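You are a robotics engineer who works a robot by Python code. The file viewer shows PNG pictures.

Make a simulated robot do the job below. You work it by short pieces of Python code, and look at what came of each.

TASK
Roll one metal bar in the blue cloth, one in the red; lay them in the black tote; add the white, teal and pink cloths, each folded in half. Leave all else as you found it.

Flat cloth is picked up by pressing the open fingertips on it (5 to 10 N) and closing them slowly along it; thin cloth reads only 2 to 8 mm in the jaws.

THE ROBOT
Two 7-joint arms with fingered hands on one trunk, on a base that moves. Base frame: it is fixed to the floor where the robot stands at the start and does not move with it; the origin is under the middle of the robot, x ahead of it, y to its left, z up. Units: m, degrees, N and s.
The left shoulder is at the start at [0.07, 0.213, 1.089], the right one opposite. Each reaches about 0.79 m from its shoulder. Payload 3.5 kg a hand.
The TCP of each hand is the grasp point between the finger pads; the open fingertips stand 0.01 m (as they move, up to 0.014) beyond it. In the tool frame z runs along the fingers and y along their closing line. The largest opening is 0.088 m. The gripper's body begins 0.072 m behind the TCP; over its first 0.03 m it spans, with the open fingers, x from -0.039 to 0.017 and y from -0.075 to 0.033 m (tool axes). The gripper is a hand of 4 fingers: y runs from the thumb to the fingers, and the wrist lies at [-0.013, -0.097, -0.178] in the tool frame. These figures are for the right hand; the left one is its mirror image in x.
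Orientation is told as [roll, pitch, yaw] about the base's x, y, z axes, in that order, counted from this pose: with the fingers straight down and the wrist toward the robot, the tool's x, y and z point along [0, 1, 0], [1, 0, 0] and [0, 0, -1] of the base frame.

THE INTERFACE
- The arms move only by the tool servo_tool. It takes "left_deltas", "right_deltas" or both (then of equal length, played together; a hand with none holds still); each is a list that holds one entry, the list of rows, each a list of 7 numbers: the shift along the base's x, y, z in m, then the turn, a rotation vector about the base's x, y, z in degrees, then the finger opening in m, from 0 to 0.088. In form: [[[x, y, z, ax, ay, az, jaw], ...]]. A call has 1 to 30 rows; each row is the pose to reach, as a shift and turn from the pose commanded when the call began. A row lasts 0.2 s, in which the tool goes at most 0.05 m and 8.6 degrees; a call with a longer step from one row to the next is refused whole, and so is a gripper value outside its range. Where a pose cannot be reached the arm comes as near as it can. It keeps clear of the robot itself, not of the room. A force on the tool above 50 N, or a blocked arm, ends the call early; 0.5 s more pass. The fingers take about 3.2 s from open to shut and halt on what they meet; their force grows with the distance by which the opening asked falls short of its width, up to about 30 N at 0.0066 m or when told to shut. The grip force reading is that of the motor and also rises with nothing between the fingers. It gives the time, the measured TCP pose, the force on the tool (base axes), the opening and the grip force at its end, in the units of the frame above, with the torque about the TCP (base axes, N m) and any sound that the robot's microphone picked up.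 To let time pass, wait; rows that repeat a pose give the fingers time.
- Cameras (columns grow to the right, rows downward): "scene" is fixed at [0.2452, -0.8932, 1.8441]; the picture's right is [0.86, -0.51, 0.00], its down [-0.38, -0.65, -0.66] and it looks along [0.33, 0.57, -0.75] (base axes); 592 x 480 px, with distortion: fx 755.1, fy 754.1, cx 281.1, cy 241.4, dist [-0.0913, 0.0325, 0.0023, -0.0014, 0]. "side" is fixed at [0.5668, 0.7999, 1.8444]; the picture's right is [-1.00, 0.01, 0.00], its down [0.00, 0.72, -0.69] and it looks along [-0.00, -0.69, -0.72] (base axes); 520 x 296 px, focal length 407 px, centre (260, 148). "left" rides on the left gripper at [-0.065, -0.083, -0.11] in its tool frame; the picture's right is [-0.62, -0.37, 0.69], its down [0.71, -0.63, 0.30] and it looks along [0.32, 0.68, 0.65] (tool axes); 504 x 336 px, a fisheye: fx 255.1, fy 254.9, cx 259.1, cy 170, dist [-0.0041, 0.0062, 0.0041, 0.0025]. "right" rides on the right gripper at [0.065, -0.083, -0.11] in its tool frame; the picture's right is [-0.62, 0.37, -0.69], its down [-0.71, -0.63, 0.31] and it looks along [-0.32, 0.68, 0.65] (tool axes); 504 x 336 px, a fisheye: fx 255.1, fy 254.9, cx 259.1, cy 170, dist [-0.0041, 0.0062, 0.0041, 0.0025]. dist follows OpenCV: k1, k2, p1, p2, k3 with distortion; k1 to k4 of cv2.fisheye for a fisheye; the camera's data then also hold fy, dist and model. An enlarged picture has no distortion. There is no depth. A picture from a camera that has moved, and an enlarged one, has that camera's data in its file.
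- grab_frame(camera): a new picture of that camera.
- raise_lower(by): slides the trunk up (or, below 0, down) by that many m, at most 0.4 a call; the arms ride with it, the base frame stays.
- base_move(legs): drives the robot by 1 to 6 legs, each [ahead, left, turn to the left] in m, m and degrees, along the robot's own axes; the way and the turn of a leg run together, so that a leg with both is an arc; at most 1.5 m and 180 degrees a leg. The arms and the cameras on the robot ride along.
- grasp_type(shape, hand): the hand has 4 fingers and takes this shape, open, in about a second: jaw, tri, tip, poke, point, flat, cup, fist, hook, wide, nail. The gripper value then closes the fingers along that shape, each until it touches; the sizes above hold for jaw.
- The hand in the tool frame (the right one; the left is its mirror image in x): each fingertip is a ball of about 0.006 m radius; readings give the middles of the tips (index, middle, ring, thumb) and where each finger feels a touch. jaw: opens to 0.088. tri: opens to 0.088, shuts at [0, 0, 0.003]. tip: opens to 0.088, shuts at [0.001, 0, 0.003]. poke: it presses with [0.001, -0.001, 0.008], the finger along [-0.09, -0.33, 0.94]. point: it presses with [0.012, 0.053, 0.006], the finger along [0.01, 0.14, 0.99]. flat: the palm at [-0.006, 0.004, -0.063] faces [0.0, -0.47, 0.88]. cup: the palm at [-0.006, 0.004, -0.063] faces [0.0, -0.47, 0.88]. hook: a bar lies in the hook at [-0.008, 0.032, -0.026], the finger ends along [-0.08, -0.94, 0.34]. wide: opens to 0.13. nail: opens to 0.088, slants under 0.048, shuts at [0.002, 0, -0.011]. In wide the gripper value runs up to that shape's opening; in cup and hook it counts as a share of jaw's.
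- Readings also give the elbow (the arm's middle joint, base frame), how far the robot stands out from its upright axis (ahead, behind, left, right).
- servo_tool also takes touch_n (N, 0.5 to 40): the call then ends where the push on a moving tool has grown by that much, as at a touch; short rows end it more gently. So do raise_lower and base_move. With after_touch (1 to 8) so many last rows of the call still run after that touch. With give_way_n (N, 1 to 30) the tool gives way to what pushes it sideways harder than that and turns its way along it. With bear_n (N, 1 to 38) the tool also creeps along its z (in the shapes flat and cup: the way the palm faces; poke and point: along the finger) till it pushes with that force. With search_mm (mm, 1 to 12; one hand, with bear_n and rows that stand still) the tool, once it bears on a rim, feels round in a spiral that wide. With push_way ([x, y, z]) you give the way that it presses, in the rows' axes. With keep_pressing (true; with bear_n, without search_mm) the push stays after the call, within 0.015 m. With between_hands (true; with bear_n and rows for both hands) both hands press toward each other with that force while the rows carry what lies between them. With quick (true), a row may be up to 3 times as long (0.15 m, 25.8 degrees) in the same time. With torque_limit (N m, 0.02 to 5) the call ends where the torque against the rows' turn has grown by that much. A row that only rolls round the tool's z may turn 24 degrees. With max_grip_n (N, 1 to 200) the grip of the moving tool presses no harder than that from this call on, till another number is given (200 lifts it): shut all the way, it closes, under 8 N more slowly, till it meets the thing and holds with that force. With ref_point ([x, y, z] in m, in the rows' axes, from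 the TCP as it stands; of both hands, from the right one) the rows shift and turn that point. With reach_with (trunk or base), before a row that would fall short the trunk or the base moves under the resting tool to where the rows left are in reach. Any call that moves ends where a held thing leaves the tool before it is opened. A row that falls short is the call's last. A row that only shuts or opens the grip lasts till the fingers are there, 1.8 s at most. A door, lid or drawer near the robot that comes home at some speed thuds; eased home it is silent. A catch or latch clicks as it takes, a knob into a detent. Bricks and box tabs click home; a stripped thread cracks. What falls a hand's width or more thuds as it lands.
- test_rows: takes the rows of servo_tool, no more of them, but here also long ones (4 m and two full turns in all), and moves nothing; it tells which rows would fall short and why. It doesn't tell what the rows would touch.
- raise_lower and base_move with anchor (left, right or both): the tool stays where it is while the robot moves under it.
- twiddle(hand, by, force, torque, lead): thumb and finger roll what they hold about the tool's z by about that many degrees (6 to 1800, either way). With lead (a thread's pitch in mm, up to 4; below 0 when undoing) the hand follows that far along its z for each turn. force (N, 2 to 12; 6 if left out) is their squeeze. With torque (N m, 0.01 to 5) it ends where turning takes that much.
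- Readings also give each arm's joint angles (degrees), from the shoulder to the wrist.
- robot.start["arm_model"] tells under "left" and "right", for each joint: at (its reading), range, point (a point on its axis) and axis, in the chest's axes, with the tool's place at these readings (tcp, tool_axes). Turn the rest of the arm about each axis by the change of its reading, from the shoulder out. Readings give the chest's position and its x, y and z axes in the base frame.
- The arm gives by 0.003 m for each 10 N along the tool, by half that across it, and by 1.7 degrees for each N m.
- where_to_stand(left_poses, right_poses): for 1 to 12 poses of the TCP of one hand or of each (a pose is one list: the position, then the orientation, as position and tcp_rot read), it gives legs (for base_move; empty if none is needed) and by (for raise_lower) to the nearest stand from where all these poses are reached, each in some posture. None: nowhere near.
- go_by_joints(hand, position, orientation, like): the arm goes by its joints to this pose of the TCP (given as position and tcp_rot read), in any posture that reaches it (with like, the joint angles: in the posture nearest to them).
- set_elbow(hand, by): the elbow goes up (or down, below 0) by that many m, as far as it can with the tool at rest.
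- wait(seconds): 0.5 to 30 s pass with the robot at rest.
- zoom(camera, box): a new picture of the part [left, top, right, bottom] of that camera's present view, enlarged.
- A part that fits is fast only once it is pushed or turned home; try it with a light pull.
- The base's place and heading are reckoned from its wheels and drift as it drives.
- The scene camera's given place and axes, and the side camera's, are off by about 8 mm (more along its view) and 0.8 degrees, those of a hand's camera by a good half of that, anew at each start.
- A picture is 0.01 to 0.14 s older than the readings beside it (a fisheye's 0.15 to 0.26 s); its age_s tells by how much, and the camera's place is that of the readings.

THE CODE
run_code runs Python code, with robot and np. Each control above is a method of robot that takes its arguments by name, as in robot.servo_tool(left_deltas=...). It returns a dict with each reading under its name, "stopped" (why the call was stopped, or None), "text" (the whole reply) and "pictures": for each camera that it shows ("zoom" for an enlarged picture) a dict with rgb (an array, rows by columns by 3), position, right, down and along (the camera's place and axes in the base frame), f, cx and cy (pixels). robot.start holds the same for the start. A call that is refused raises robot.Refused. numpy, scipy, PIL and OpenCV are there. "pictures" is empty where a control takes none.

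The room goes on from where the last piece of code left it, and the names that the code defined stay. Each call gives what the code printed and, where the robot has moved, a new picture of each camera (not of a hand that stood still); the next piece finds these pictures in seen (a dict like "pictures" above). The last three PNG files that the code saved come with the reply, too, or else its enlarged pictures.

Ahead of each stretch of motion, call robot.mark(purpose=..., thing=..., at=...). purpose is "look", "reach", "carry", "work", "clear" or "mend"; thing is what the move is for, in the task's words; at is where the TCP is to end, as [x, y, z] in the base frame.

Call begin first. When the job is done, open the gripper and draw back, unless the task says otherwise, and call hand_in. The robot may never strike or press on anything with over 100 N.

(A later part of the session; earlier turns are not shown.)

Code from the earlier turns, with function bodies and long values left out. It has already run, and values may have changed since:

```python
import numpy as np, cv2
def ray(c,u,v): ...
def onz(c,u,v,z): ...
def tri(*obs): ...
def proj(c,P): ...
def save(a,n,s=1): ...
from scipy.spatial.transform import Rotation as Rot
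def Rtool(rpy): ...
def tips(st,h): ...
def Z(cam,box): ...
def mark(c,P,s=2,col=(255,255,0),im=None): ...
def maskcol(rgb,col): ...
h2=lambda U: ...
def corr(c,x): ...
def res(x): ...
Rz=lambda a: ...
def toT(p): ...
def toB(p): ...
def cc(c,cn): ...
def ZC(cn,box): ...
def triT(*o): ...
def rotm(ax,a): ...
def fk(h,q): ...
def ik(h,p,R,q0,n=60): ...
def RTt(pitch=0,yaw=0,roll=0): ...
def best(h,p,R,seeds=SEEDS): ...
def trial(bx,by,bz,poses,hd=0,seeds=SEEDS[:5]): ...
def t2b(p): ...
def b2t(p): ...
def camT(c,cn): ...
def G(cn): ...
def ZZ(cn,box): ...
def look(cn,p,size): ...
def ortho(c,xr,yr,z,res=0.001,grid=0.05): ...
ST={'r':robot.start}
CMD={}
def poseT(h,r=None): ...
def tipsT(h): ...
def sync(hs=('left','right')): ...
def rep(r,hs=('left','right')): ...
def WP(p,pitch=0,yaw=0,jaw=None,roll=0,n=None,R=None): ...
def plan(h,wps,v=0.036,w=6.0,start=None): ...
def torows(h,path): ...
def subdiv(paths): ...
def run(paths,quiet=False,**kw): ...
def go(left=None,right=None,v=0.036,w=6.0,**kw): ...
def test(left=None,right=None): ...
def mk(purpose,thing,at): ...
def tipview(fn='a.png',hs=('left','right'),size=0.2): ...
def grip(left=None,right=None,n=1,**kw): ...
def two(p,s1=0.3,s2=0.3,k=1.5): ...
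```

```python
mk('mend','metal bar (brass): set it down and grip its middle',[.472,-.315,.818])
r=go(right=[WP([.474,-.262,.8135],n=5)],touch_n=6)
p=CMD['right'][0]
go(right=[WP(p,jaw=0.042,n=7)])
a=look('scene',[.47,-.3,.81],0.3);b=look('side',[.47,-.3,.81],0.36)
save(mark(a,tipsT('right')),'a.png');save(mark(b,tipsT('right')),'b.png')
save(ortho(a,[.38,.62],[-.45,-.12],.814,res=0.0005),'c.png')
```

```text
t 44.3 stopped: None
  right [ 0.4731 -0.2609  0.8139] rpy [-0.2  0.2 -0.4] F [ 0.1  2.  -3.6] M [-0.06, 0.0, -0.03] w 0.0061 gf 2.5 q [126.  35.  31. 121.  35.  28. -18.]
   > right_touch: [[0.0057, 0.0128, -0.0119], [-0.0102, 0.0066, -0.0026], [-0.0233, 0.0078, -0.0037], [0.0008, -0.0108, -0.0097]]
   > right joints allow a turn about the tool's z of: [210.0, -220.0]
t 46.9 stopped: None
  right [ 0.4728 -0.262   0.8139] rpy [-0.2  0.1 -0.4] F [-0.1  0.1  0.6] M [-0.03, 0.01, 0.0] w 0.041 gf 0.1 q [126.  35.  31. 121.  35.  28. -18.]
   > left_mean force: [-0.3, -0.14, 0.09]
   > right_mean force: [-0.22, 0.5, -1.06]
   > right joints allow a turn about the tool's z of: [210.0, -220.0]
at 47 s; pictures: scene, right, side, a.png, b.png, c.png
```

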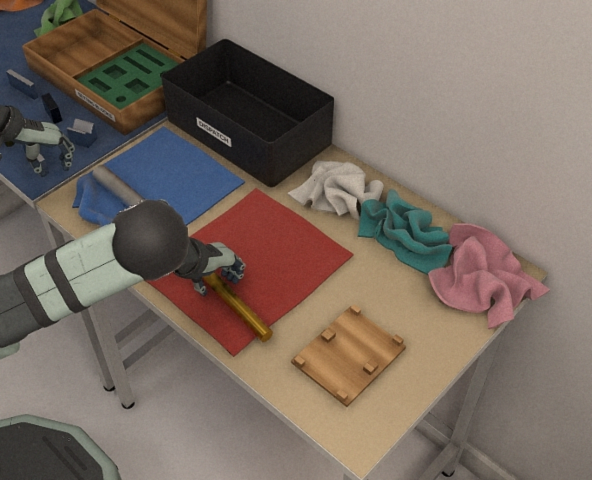

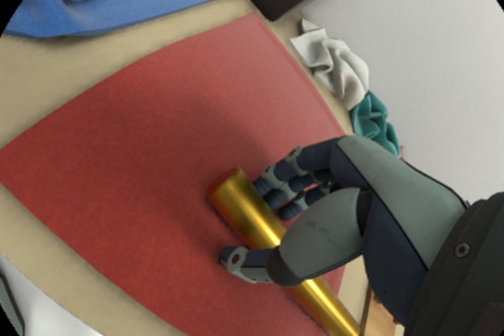

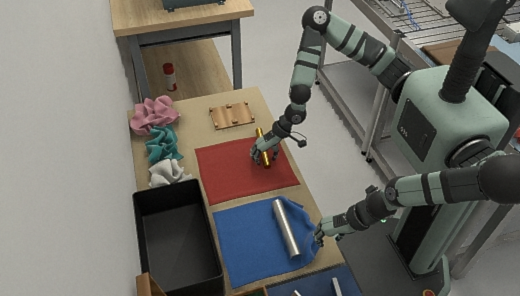

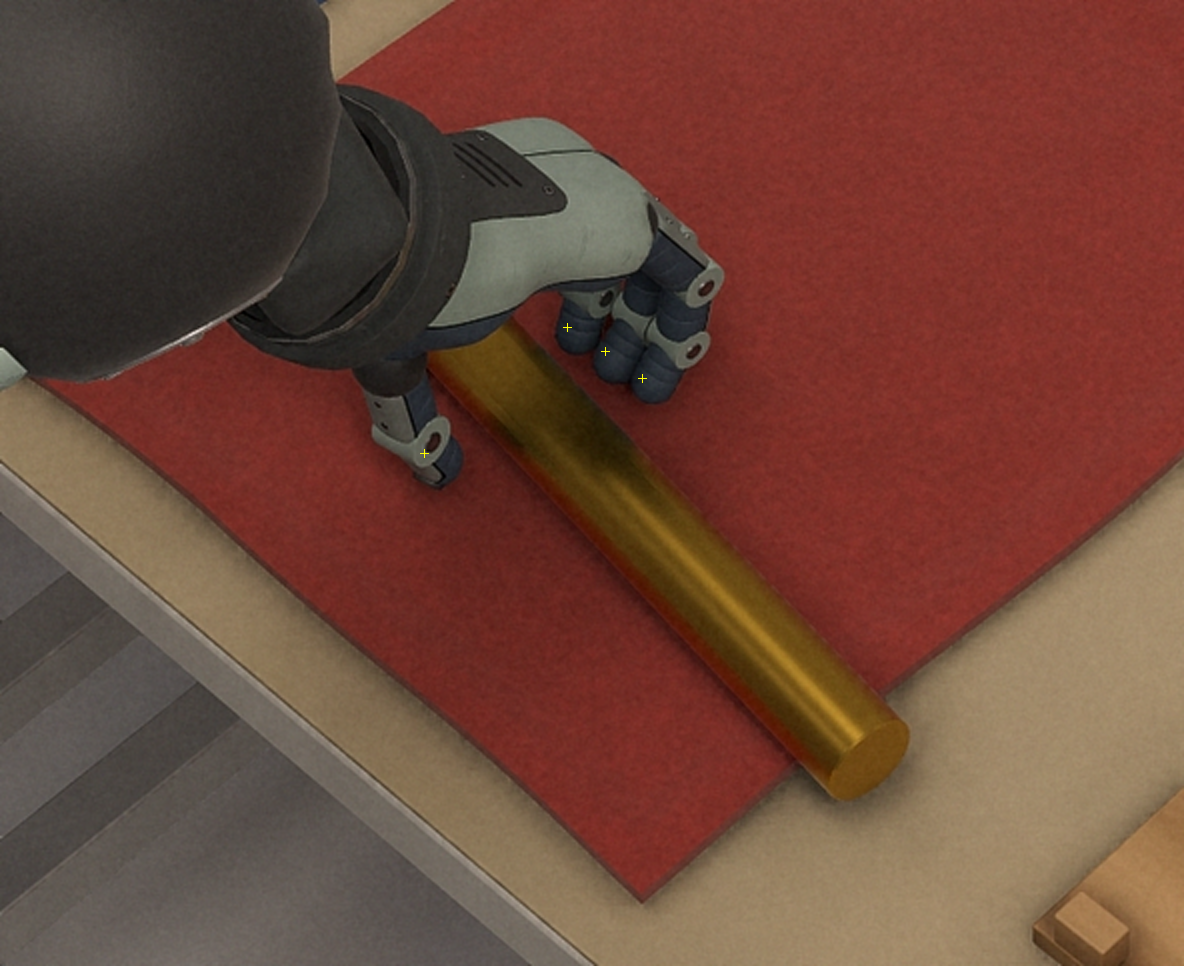

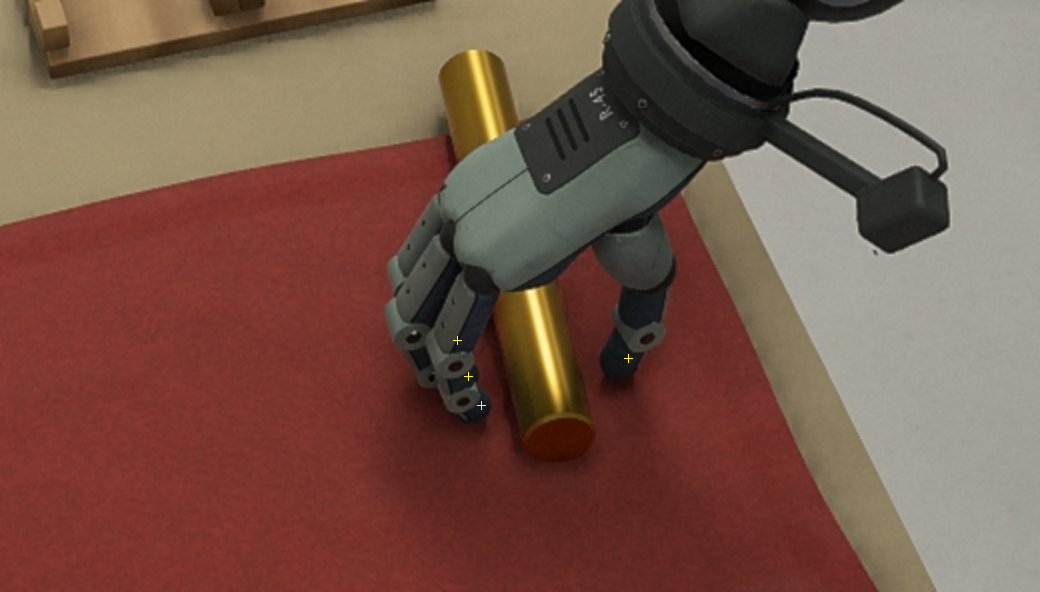

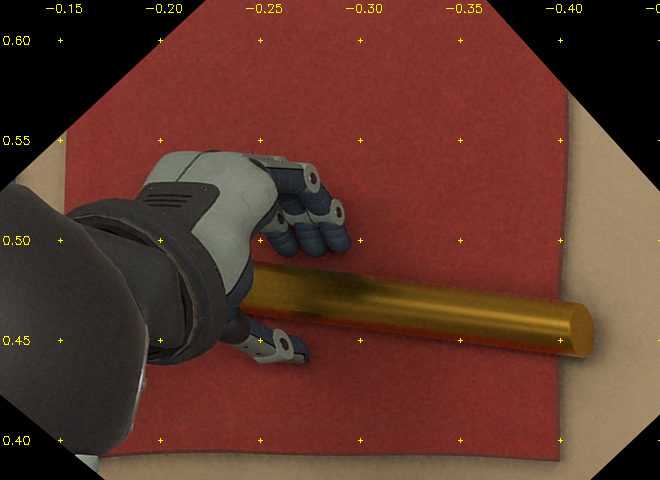

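```python
go(right=[WP([.469,-.29,.819],yaw=-5,n=2),WP([.465,-.318,.8168],yaw=-7.5,n=3)],quiet=True)
r=grip(right=0.0);print(r.get('right_touch'))
r=go(right=[WP([.466,-.316,.83],yaw=-7,n=3)]);print(r.get('right_touch'))
tipview('c.png',hs=('right',),size=0.3)
```

```text
t 50.2 stopped: None
  right [ 0.4638 -0.3181  0.8167] rpy [-0.4  0.1 -7.5] F [-0.   0.2  0.3] M [0.0, 0.01, 0.06] w 0.0192 gf 30.1 q [130.  42.  25. 122.  36.  28. -18.]
   > left_mean force: [-0.39, -0.54, 0.05]
   > right_mean force: [0.17, 0.36, 0.12]
   > right_touch: [[0.0004, 0.0153, 0.0013], [-0.0079, 0.0139, 0.002], [-0.0236, 0.0098, -0.0004], [0.0009, -0.0112, 0.0006]]
   > right joints allow a turn about the tool's z of: [200.0, -220.0]
[[0.0004, 0.0153, 0.0013], [-0.0079, 0.0139, 0.002], [-0.0236, 0.0098, -0.0004], [0.0009, -0.0112, 0.0006]]
t 51.3 stopped: None
  right [ 0.4654 -0.3162  0.8303] rpy [-0.3  0.1 -7.6] F [ 0.3  0.4 -7.4] M [-0.02, 0.01, -0.05] w 0.0174 gf 30.2 q [132.  42.  26. 123.  38.  26. -17.]
   > right_touch: [[0.0015, 0.0136, 0.0027], [-0.0091, 0.0132, 0.0031], [-0.0219, 0.0099, -0.0004], [0.0009, -0.0106, 0.0019]]
   > right joints allow a turn about the tool's z of: [200.0, -220.0]
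[[0.0015, 0.0136, 0.0027], [-0.0091, 0.0132, 0.0031], [-0.0219, 0.0099, -0.0004], [0.0009, -0.0106, 0.0019]]
at 51 s; pictures: scene, right, side, c.png
```

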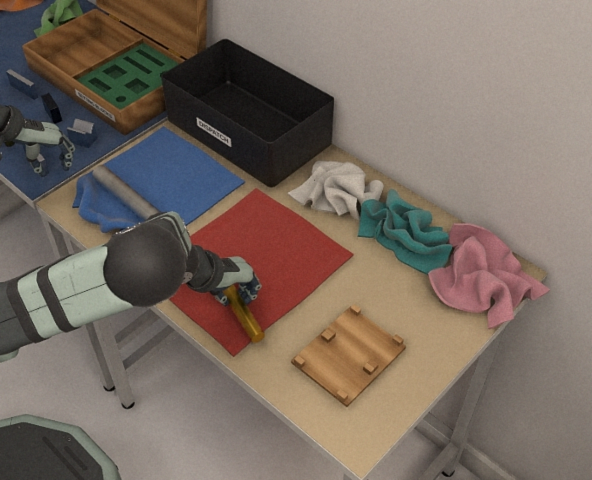

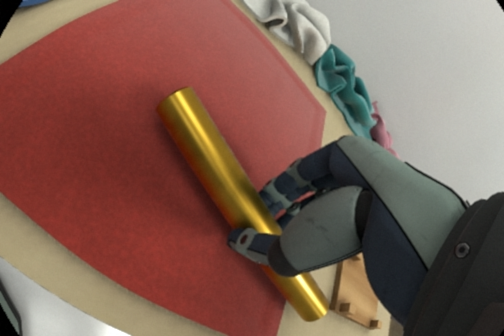

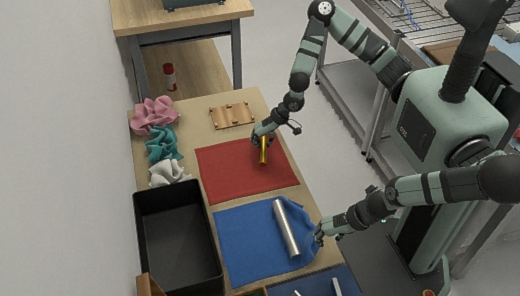

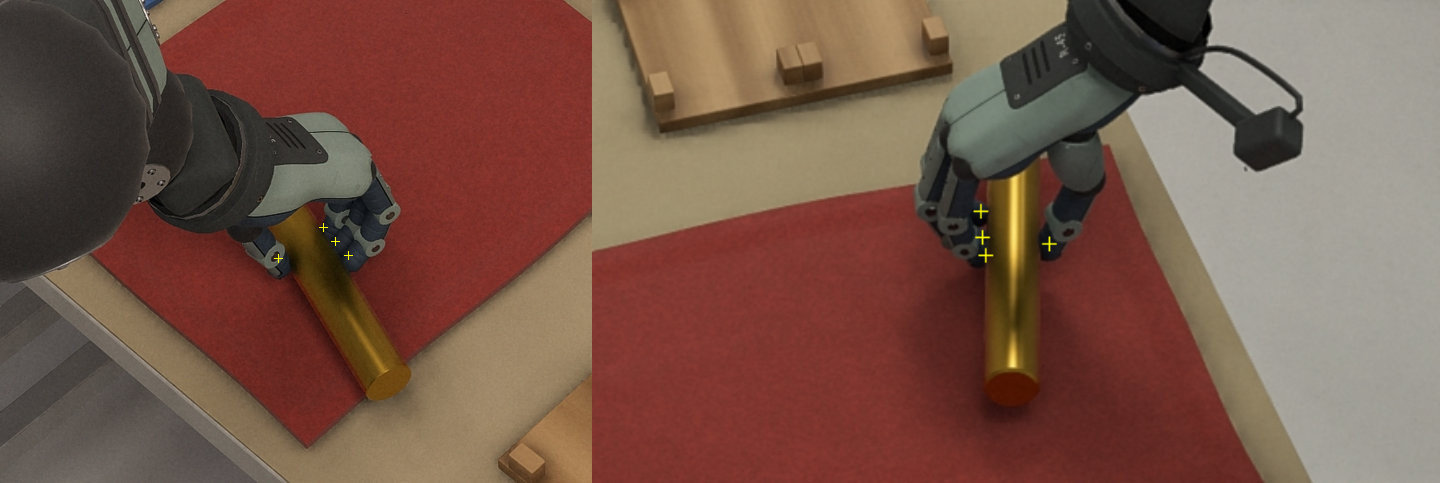

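```python
a=look('scene',[.46,-.33,.82],0.26);b=look('side',[.47,-.3,.82],0.3);c=G('right')
save(a['rgb'],'a.png',2);save(b['rgb'],'b.png',2);save(c['rgb'],'c.png',2)
```

```text
at 51 s; pictures: a.png, b.png, c.png
```

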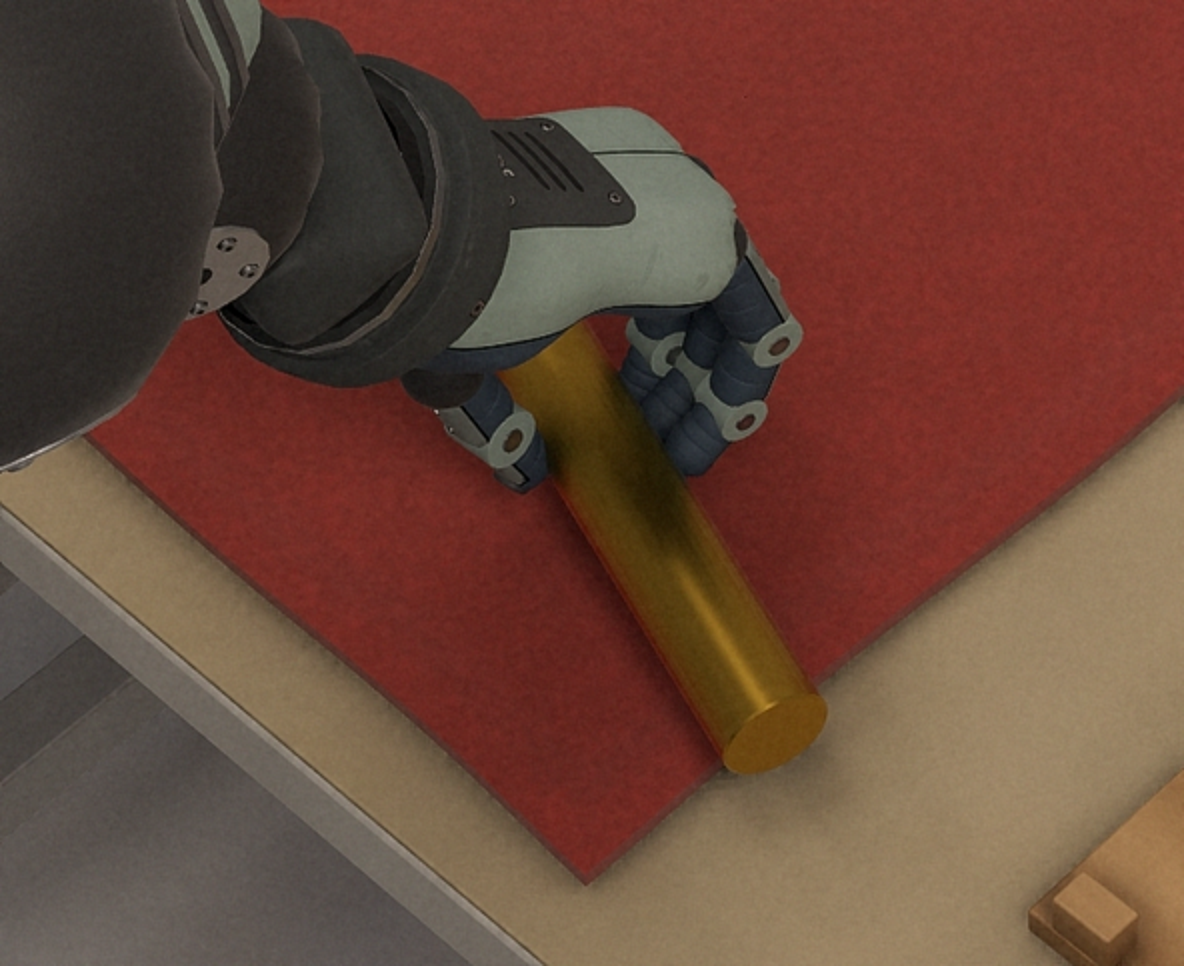

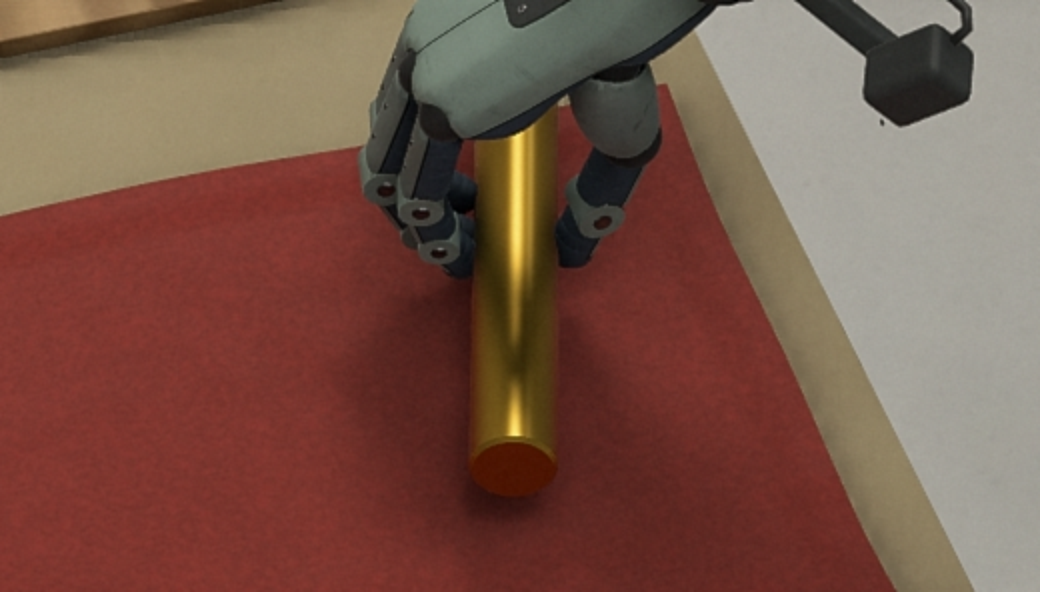

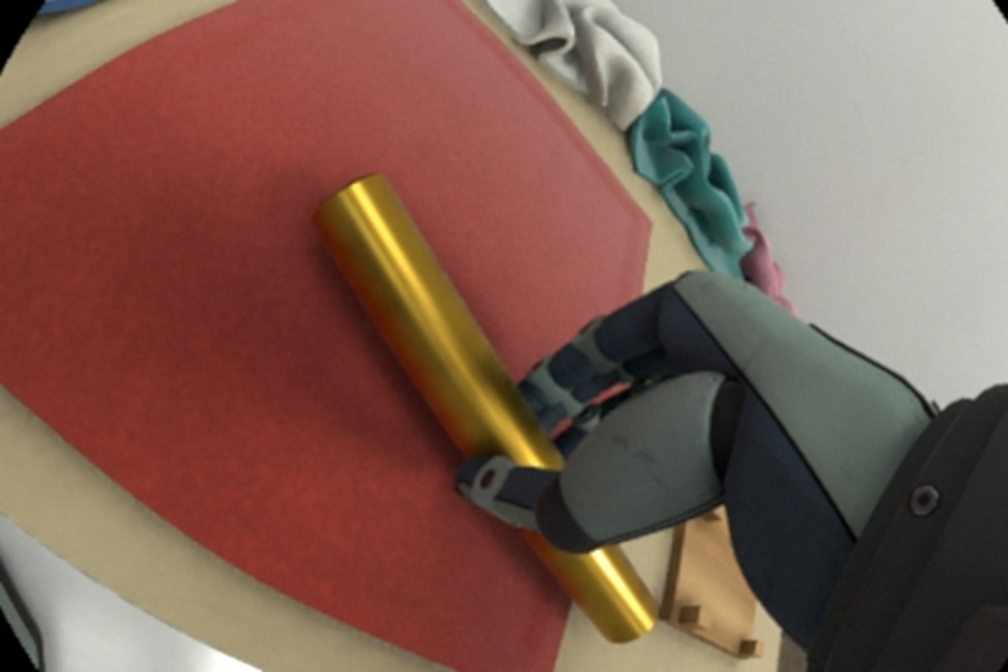

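```python
def T2(*o): return tri(*[(c,h2(u),h2(v)) for c,u,v in o])
eR=T2((a,775,733),(c,633,630));eL=T2((b,514,467),(c,348,198));print(eR,eL)
d=eL[0]-eR[0];print(np.linalg.norm(d),np.degrees(np.arctan2(-d[0],d[1])),np.degrees(np.arcsin(d[2]/np.linalg.norm(d))),(eL[0]+eR[0])/2)
for z in(.815,.822,.828,.835): print(z,onz(a,h2(775),h2(733),z).round(4),onz(b,h2(514),h2(467),z).round(4))
```

```text
(array([ 0.4351, -0.4089,  0.8279]), [0.0017, 0.0017]) (array([ 0.4949, -0.237 ,  0.8286]), [0.0017, 0.0017])
0.18200587902592597 -19.18159351708909 0.22036180782361045 [ 0.465   -0.32295  0.82825]
0.815 [ 0.4428 -0.4021  0.815 ] [ 0.4906 -0.2464  0.815 ]
0.822 [ 0.4397 -0.4057  0.822 ] [ 0.4925 -0.2405  0.822 ]
0.828 [ 0.4369 -0.4087  0.828 ] [ 0.4941 -0.2356  0.828 ]
0.835 [ 0.4338 -0.4122  0.835 ] [ 0.496  -0.2297  0.835 ]
at 51 s; pictures: none, as the robot has not moved
```

```python
mk('carry','metal bar (brass) onto the red cloth',[.475,-.2613,.816])
go(right=[WP([.475,-.2613,.826],yaw=11.6,n=6)],quiet=True)
r=go(right=[WP([.475,-.2613,.810],yaw=11.6,n=5)],touch_n=5)
p=CMD['right'][0].copy();p[2]=min(p[2],0.8160)
mk('clear','metal bar (brass)',[.46,-.24,.87])
go(right=[WP(p,yaw=11.6,jaw=0.018,n=3),WP(p,yaw=11.6,jaw=0.036,n=4)],quiet=True)
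mk('reach','blue cloth: right near corner',[.42,-.10,.885])
go(right=[WP([.472,-.255,.86],yaw=12,n=3),WP([.42,-.10,.885],yaw=25,jaw=0.03,n=6)])
a=look('scene',[.44,.01,.81],0.3);b=look('side',[.45,.01,.81],0.4);cl=G('left');cr=G('right')
save(np.vstack([ortho(cl,[.37,.55],[-.15,.17],.802,res=0.0004,grid=0.02),ortho(cr,[.37,.55],[-.15,.17],.802,res=0.0004,grid=0.02)]),'a.png')
save(b['rgb'],'b.png',2)
save(ortho(look('side',[.48,-.27,.80],0.45),[.38,.62],[-.45,-.12],.814,res=0.0005),'c.png')
```

```text
t 54.4 stopped: stopped in row 5 (right hand): the force on the tool changed by as much as was asked; the commanded pose now lies on the row's line, as far along as the tool got
  right [ 0.4739 -0.2618  0.819 ] rpy [-0.5 -0.2 11.2] F [-0.2  0.3 -4. ] M [-0.17, -0.06, -0.02] w 0.0166 gf 29.8 q [127.  40.  29. 120.  26.  23. -36.]
   > right_touch: [[0.0088, 0.0141, 0.0029], [-0.01, 0.0116, 0.0016], [-0.0236, 0.0108, 0.0004], [0.0006, -0.0115, 0.0018]]
   > right joints allow a turn about the tool's z of: [220.0, -200.0]
   > stopped in row 5 (right hand): the force on the tool changed by as much as was asked; the commanded pose now lies on the row's line, as far along as the tool got
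t 58.8 stopped: None
  right [ 0.4201 -0.0978  0.884 ] rpy [ 0.2  0.1 24.9] F [ 0.5  0.3 -0.1] M [-0.05, 0.04, 0.01] w 0.0306 gf 0.0 q [134.  18.  46. 128.  36.  18. -14.]
   > right joints allow a turn about the tool's z of: [100.0, -170.0]
at 59 s; pictures: scene, right, side, a.png, b.png, c.png
```

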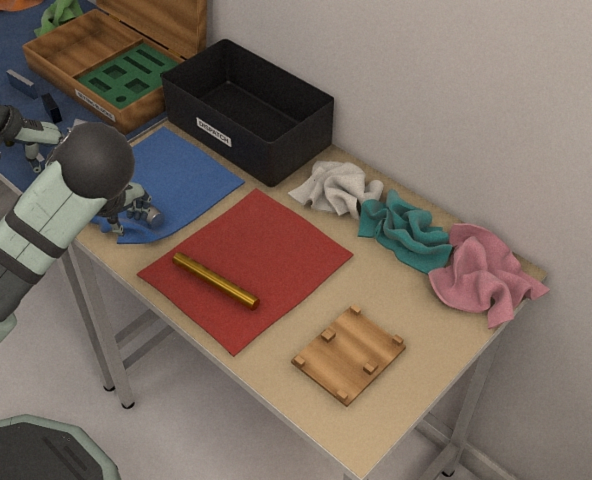

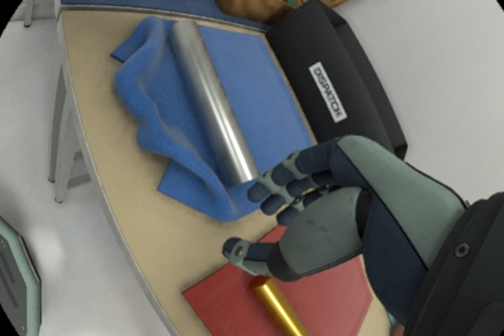

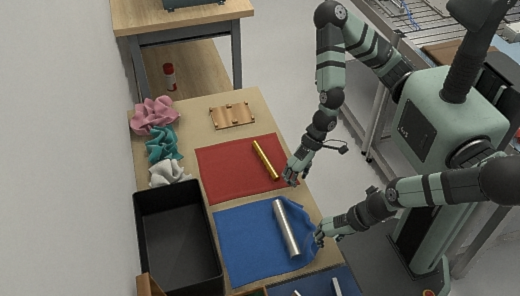

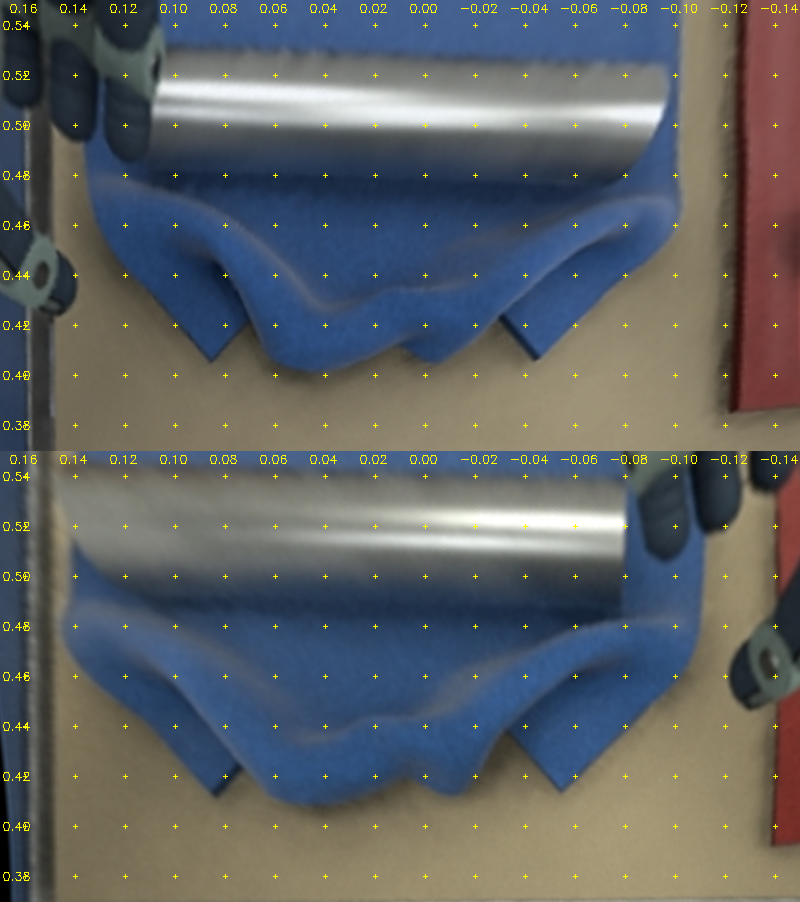

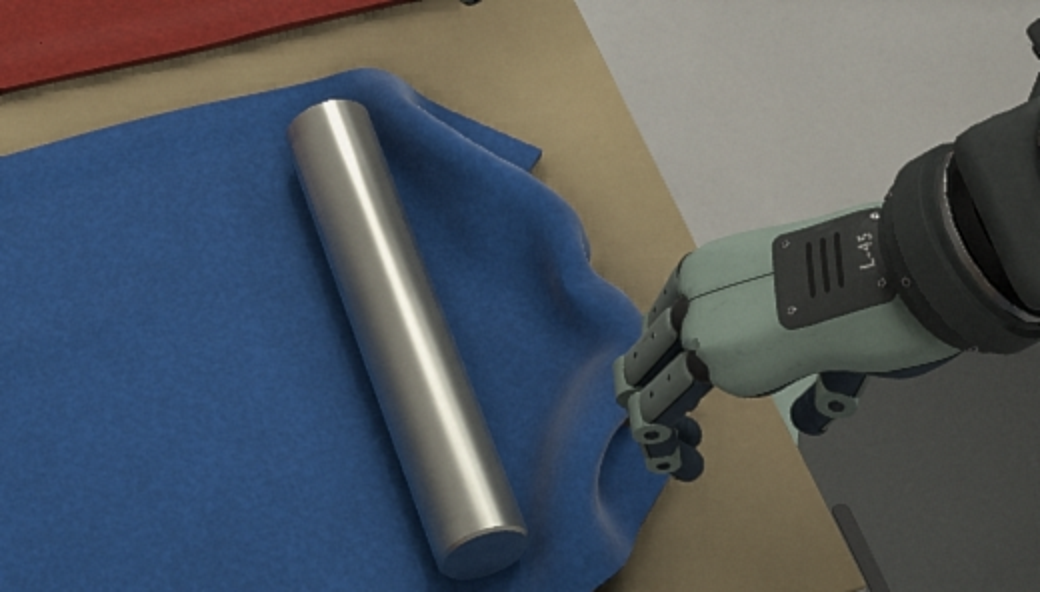

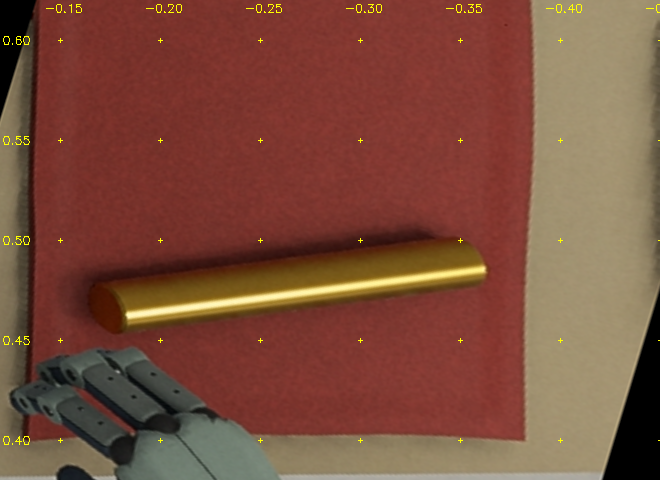

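```python
def byThumb(pt,pitch,yaw,jaw,n=None):
    R=RTt(pitch,yaw); return WP(np.array(pt)-R@np.array([0,-(0.006+jaw/2),0.002]),R=R,jaw=jaw,n=n)
Lw=[byThumb([.421,.085,.822],-18,-40,0.03,n=7)];Rw=[byThumb([.422,-.054,.823],-18,40,0.03,n=7)]
test(left=Lw+[byThumb([.402,.129,.807],0,-45,0.03),WP([.53,.125,.825],R=Rot.from_euler('y',25,degrees=True).as_matrix()@RTt(0,-45))],
     right=Rw+[byThumb([.402,-.104,.807],0,45,0.03),WP([.53,-.1,.825],R=Rot.from_euler('y',25,degrees=True).as_matrix()@RTt(0,45))])
```

```text
test 16 rows: every row is in reach
left fingertips at the last pose, as now bent (base frame): [[0.487, 0.256, 0.815], [0.494, 0.269, 0.81], [0.501, 0.281, 0.81], [0.456, 0.281, 0.827]]
right fingertips at the last pose, as now bent (base frame): [[0.54, 0.075, 0.817], [0.551, 0.068, 0.812], [0.564, 0.063, 0.811], [0.527, 0.037, 0.829]]
at 59 s; pictures: scene, side
```

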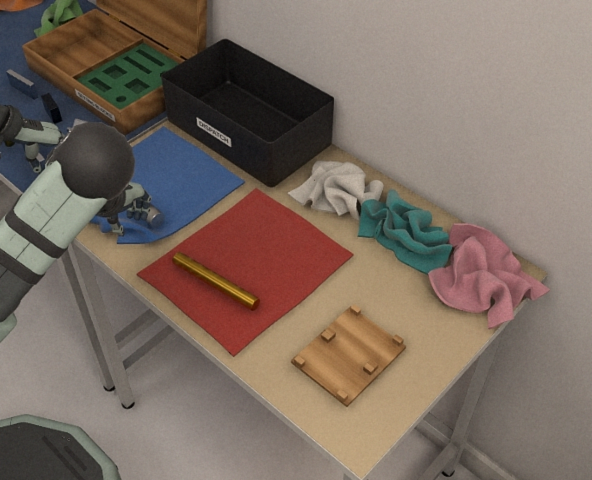

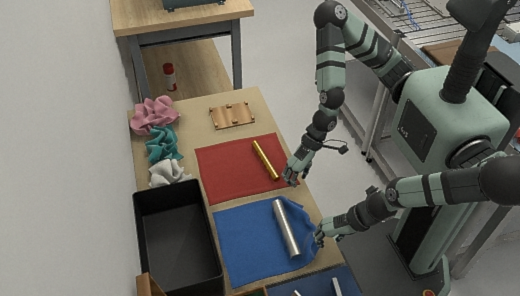

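```python
mk('reach','blue cloth: near corners',Rw[0]['p'])
go(left=Lw,right=Rw)
def hz(h,size=0.14,s=1):
    p,_=poseT(h);return mark(look(h,tipsT(h)[3]*0.5+p*0.5,size),tipsT(h),s=s)
save(np.hstack([hz('left'),hz('right')]),'a.png',1.3)
save(mark(look('side',[.44,.01,.81],0.34),np.vstack([tipsT('left'),tipsT('right')])),'b.png')
print(tipsT('left').round(4),tipsT('right').round(4))
```

```text
t 61.4 stopped: None
  left [0.4373 0.0728 0.8289] rpy [ -0.4 -18.1 -39.7] F [-0.4 -0.2  0.1] M [0.02, -0.03, 0.07] w 0.0276 gf 0.1 q [122.  45.  21. 129. -14.  26. -80.]
  right [ 0.4366 -0.0404  0.8309] rpy [  0.1 -17.8  40.1] F [-0.2 -0.  -0.1] M [0.02, -0.02, 0.0] w 0.0306 gf 0.1 q [114.  21.  40. 124.   3.  42. -54.]
   > left joints allow a turn about the tool's z of: [160.0, -30.0]
   > right joints allow a turn about the tool's z of: [10.0, -150.0]
[[0.4507 0.0559 0.8311]
 [0.4603 0.0673 0.8311]
 [0.4673 0.0782 0.8357]
 [0.4228 0.0847 0.8194]] [[ 0.4495 -0.0235  0.8343]
 [ 0.4584 -0.0334  0.8344]
 [ 0.4673 -0.0442  0.8379]
 [ 0.4219 -0.0529  0.8231]]
at 61 s; pictures: scene, right, left, side, a.png, b.png
```

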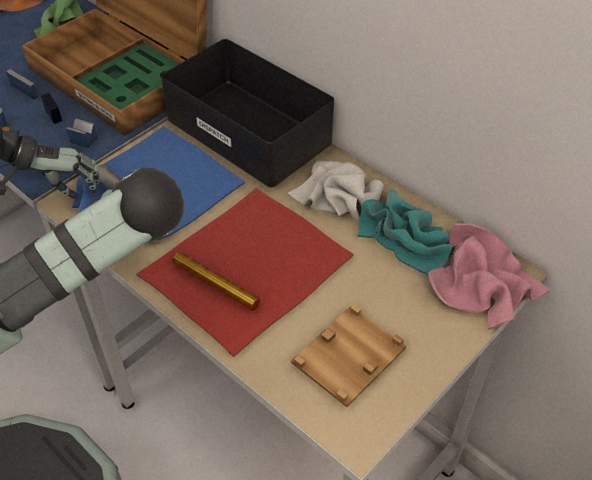

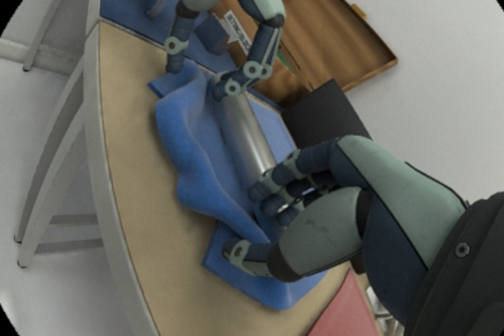

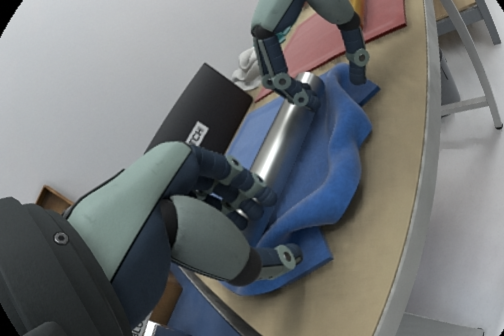

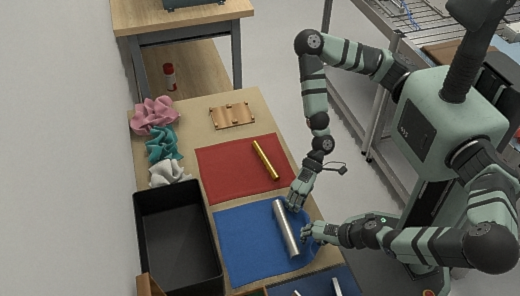

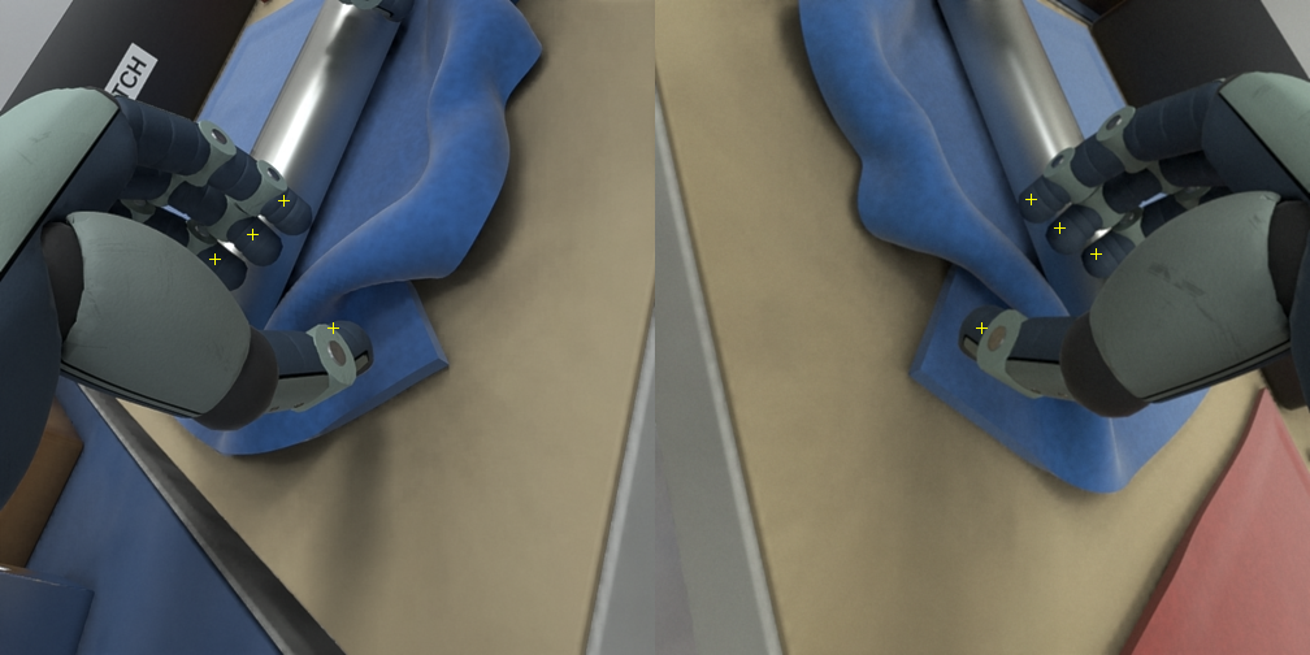

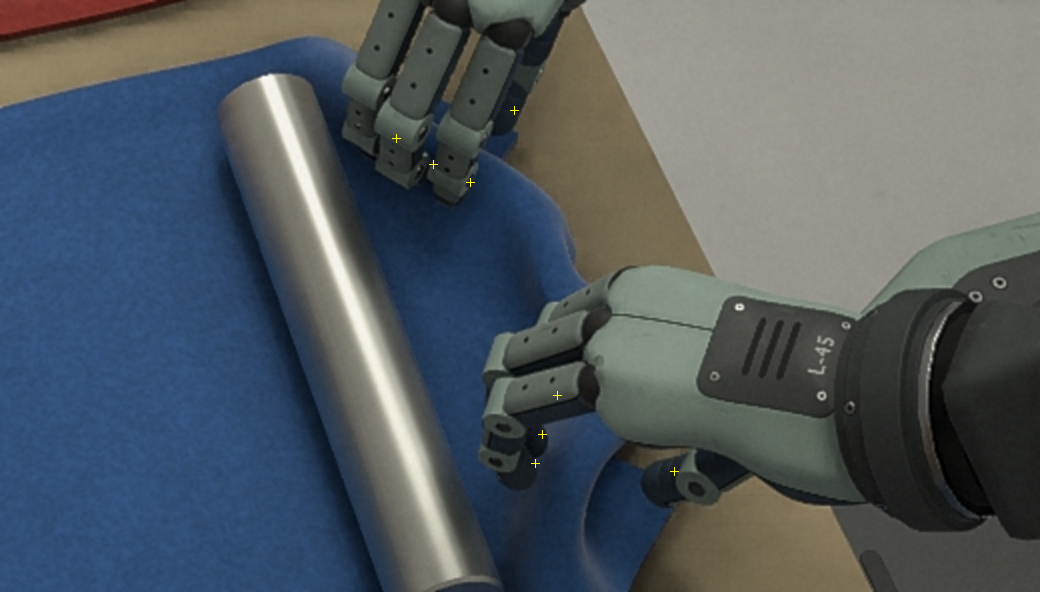

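```python
mk('mend','blue cloth: draw the near corners out flat',[.413,-.088,.811])
go(left=[byThumb([.420,.085,.809],-18,-40,0.03,n=3)],right=[byThumb([.421,-.054,.811],-18,40,0.03,n=3)],quiet=True)
def dragthumb(p0,p1,pi0,pi1,ya0,ya1,jaw,n,hold=3):
    out=[]
    for s in [0]*hold+list(np.linspace(0,1,n+1)[1:]):
        s=3*s*s-2*s**3
        w=byThumb(np.array(p0)*(1-s)+np.array(p1)*s,pi0+(pi1-pi0)*s**2,ya0+(ya1-ya0)*s,jaw);out.append((w['p'],w['R'],jaw))
    return out
r=run({'left':dragthumb([.420,.085,.809],[.400,.128,.809],-18,-7,-40,-45,.03,8),'right':dragthumb([.421,-.054,.811],[.399,-.101,.811],-18,-7,40,45,.03,8)},bear_n=3,push_way=[0,0,-1])
save(np.hstack([hz('left',.2),hz('right',.2)]),'a.png',1.3)
save(mark(look('side',[.44,.01,.81],0.42),np.vstack([tipsT('left'),tipsT('right')])),'b.png')
print(tipsT('left').round(4),tipsT('right').round(4))
```

```text
t 65.8 stopped: None
  left [0.4164 0.1146 0.8099] rpy [ -0.2  -6.9 -44.8] F [-0.1 -0.3  0.3] M [0.04, -0.01, 0.04] w 0.0322 gf 0.1 q [129.  44.  15. 127.  -5.  14. -77.]
  right [ 0.4142 -0.0856  0.8155] rpy [ 0.3 -7.1 45.2] F [0.6 0.9 0.5] M [0.02, -0.02, 0.01] w 0.0252 gf 0.1 q [120.  24.  35. 126.   7.  28. -55.]
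   > left joints allow a turn about the tool's z of: [150.0, -40.0]
   > right joints allow a turn about the tool's z of: [250.0, -150.0]
[[0.4282 0.0966 0.8079]
 [0.4389 0.107  0.808 ]
 [0.4474 0.1166 0.8128]
 [0.3992 0.1329 0.8038]] [[ 0.4197 -0.0727  0.8152]
 [ 0.4344 -0.0793  0.8158]
 [ 0.4429 -0.089   0.818 ]
 [ 0.407  -0.0905  0.8161]]
at 66 s; pictures: scene, right, left, side, a.png, b.png
```

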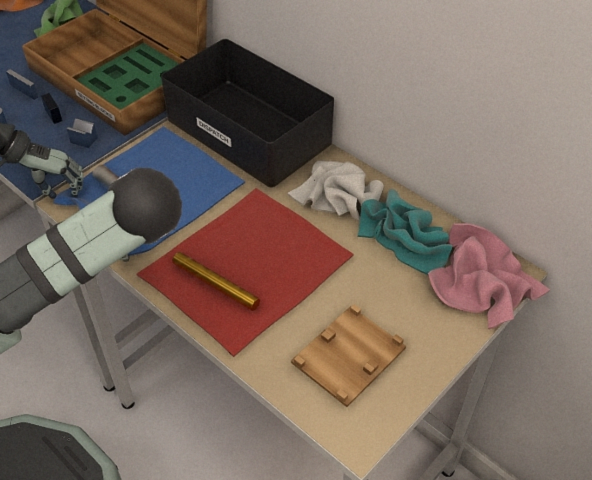

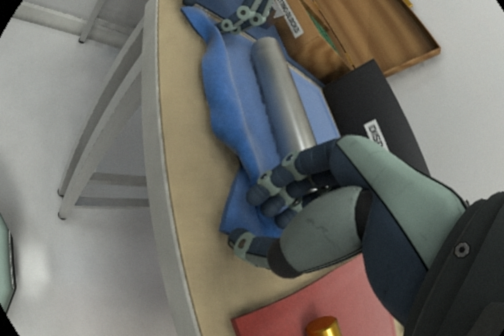

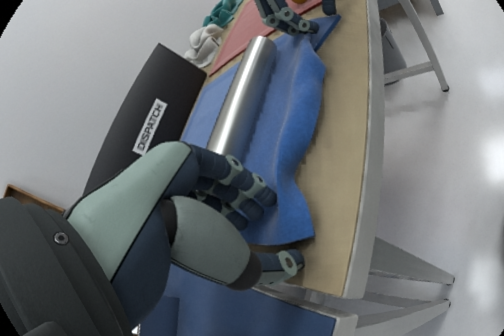

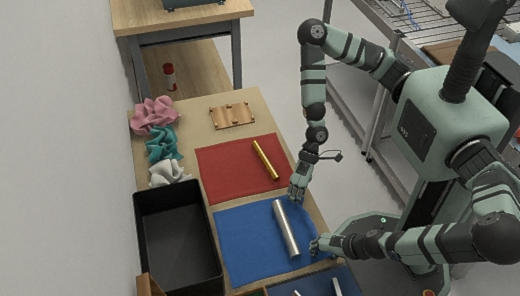

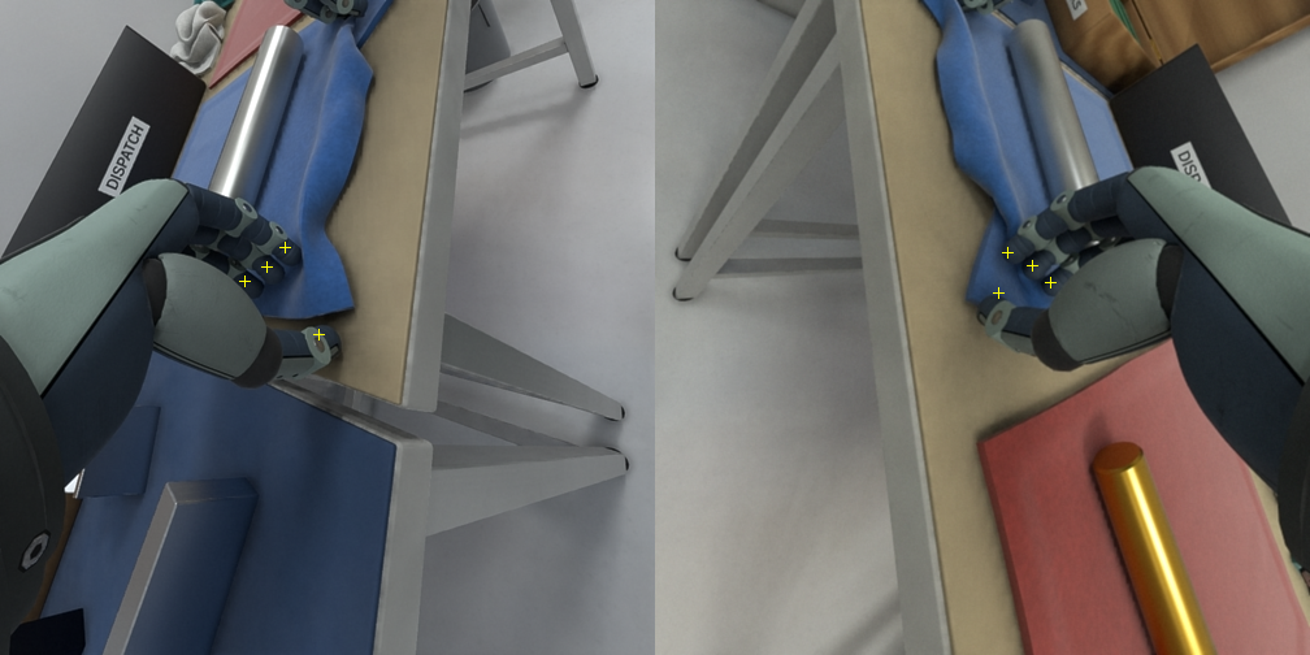

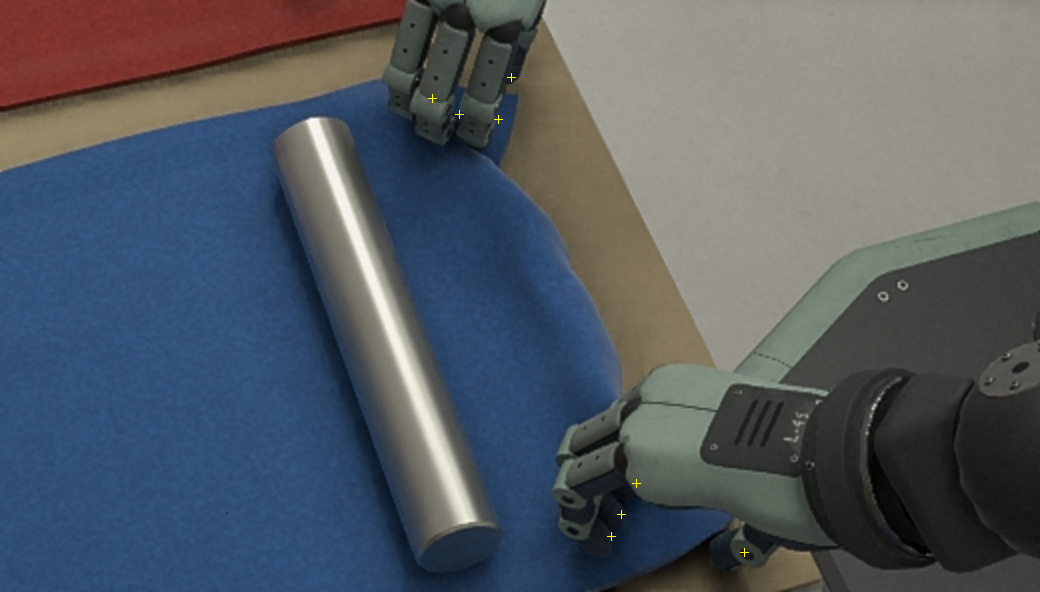

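```python
HC={'left':(11/610,13/610),'right':(8/610,4/610)}
_camT=camT
def camT(c,cn):
    d=_camT(c,cn)
    if cn in HC:
        du,dv=HC[cn]; ax=-du*d['down']+dv*d['right']; R=Rot.from_rotvec(ax).as_matrix()
        for a in('right','down','along'): d[a]=R@d[a]
    return d
def top(h,size=0.12,z=.802,cen=None,res=0.0002,grid=0.02):
    p=poseT(h)[0] if cen is None else np.array(cen); c=look(h,[p[0],p[1],z],size*1.5)
    xr=[p[0]-size/2,p[0]+size/2];yr=[p[1]-size/2,p[1]+size/2]
    im=ortho(c,xr,yr,z,res=res,grid=grid)
    for t in tipsT(h): cv2.circle(im,(int((yr[1]-t[1])/res),int((xr[1]-t[0])/res)),int(0.006/res),(0,255,0),1)
    return im[:int(size/res)-1,:int(size/res)-1]
save(np.hstack([hz('left',.12),hz('right',.12)]),'a.png',1.3)
save(np.hstack([top('left'),top('right')]),'b.png')
print(ST['r']['left_fingertips'],ST['r']['right_fingertips'])
```

```text
[[-0.0044, 0.0207, 0.0045], [0.0105, 0.0209, 0.0044], [0.0233, 0.0208, -0.0005], [0.0009, -0.0257, 0.003]] [[0.0051, 0.0129, 0.0019], [-0.01, 0.0186, 0.002], [-0.0228, 0.018, -0.0004], [0.0016, -0.0084, -0.0016]]
at 66 s; pictures: a.png, b.png
```

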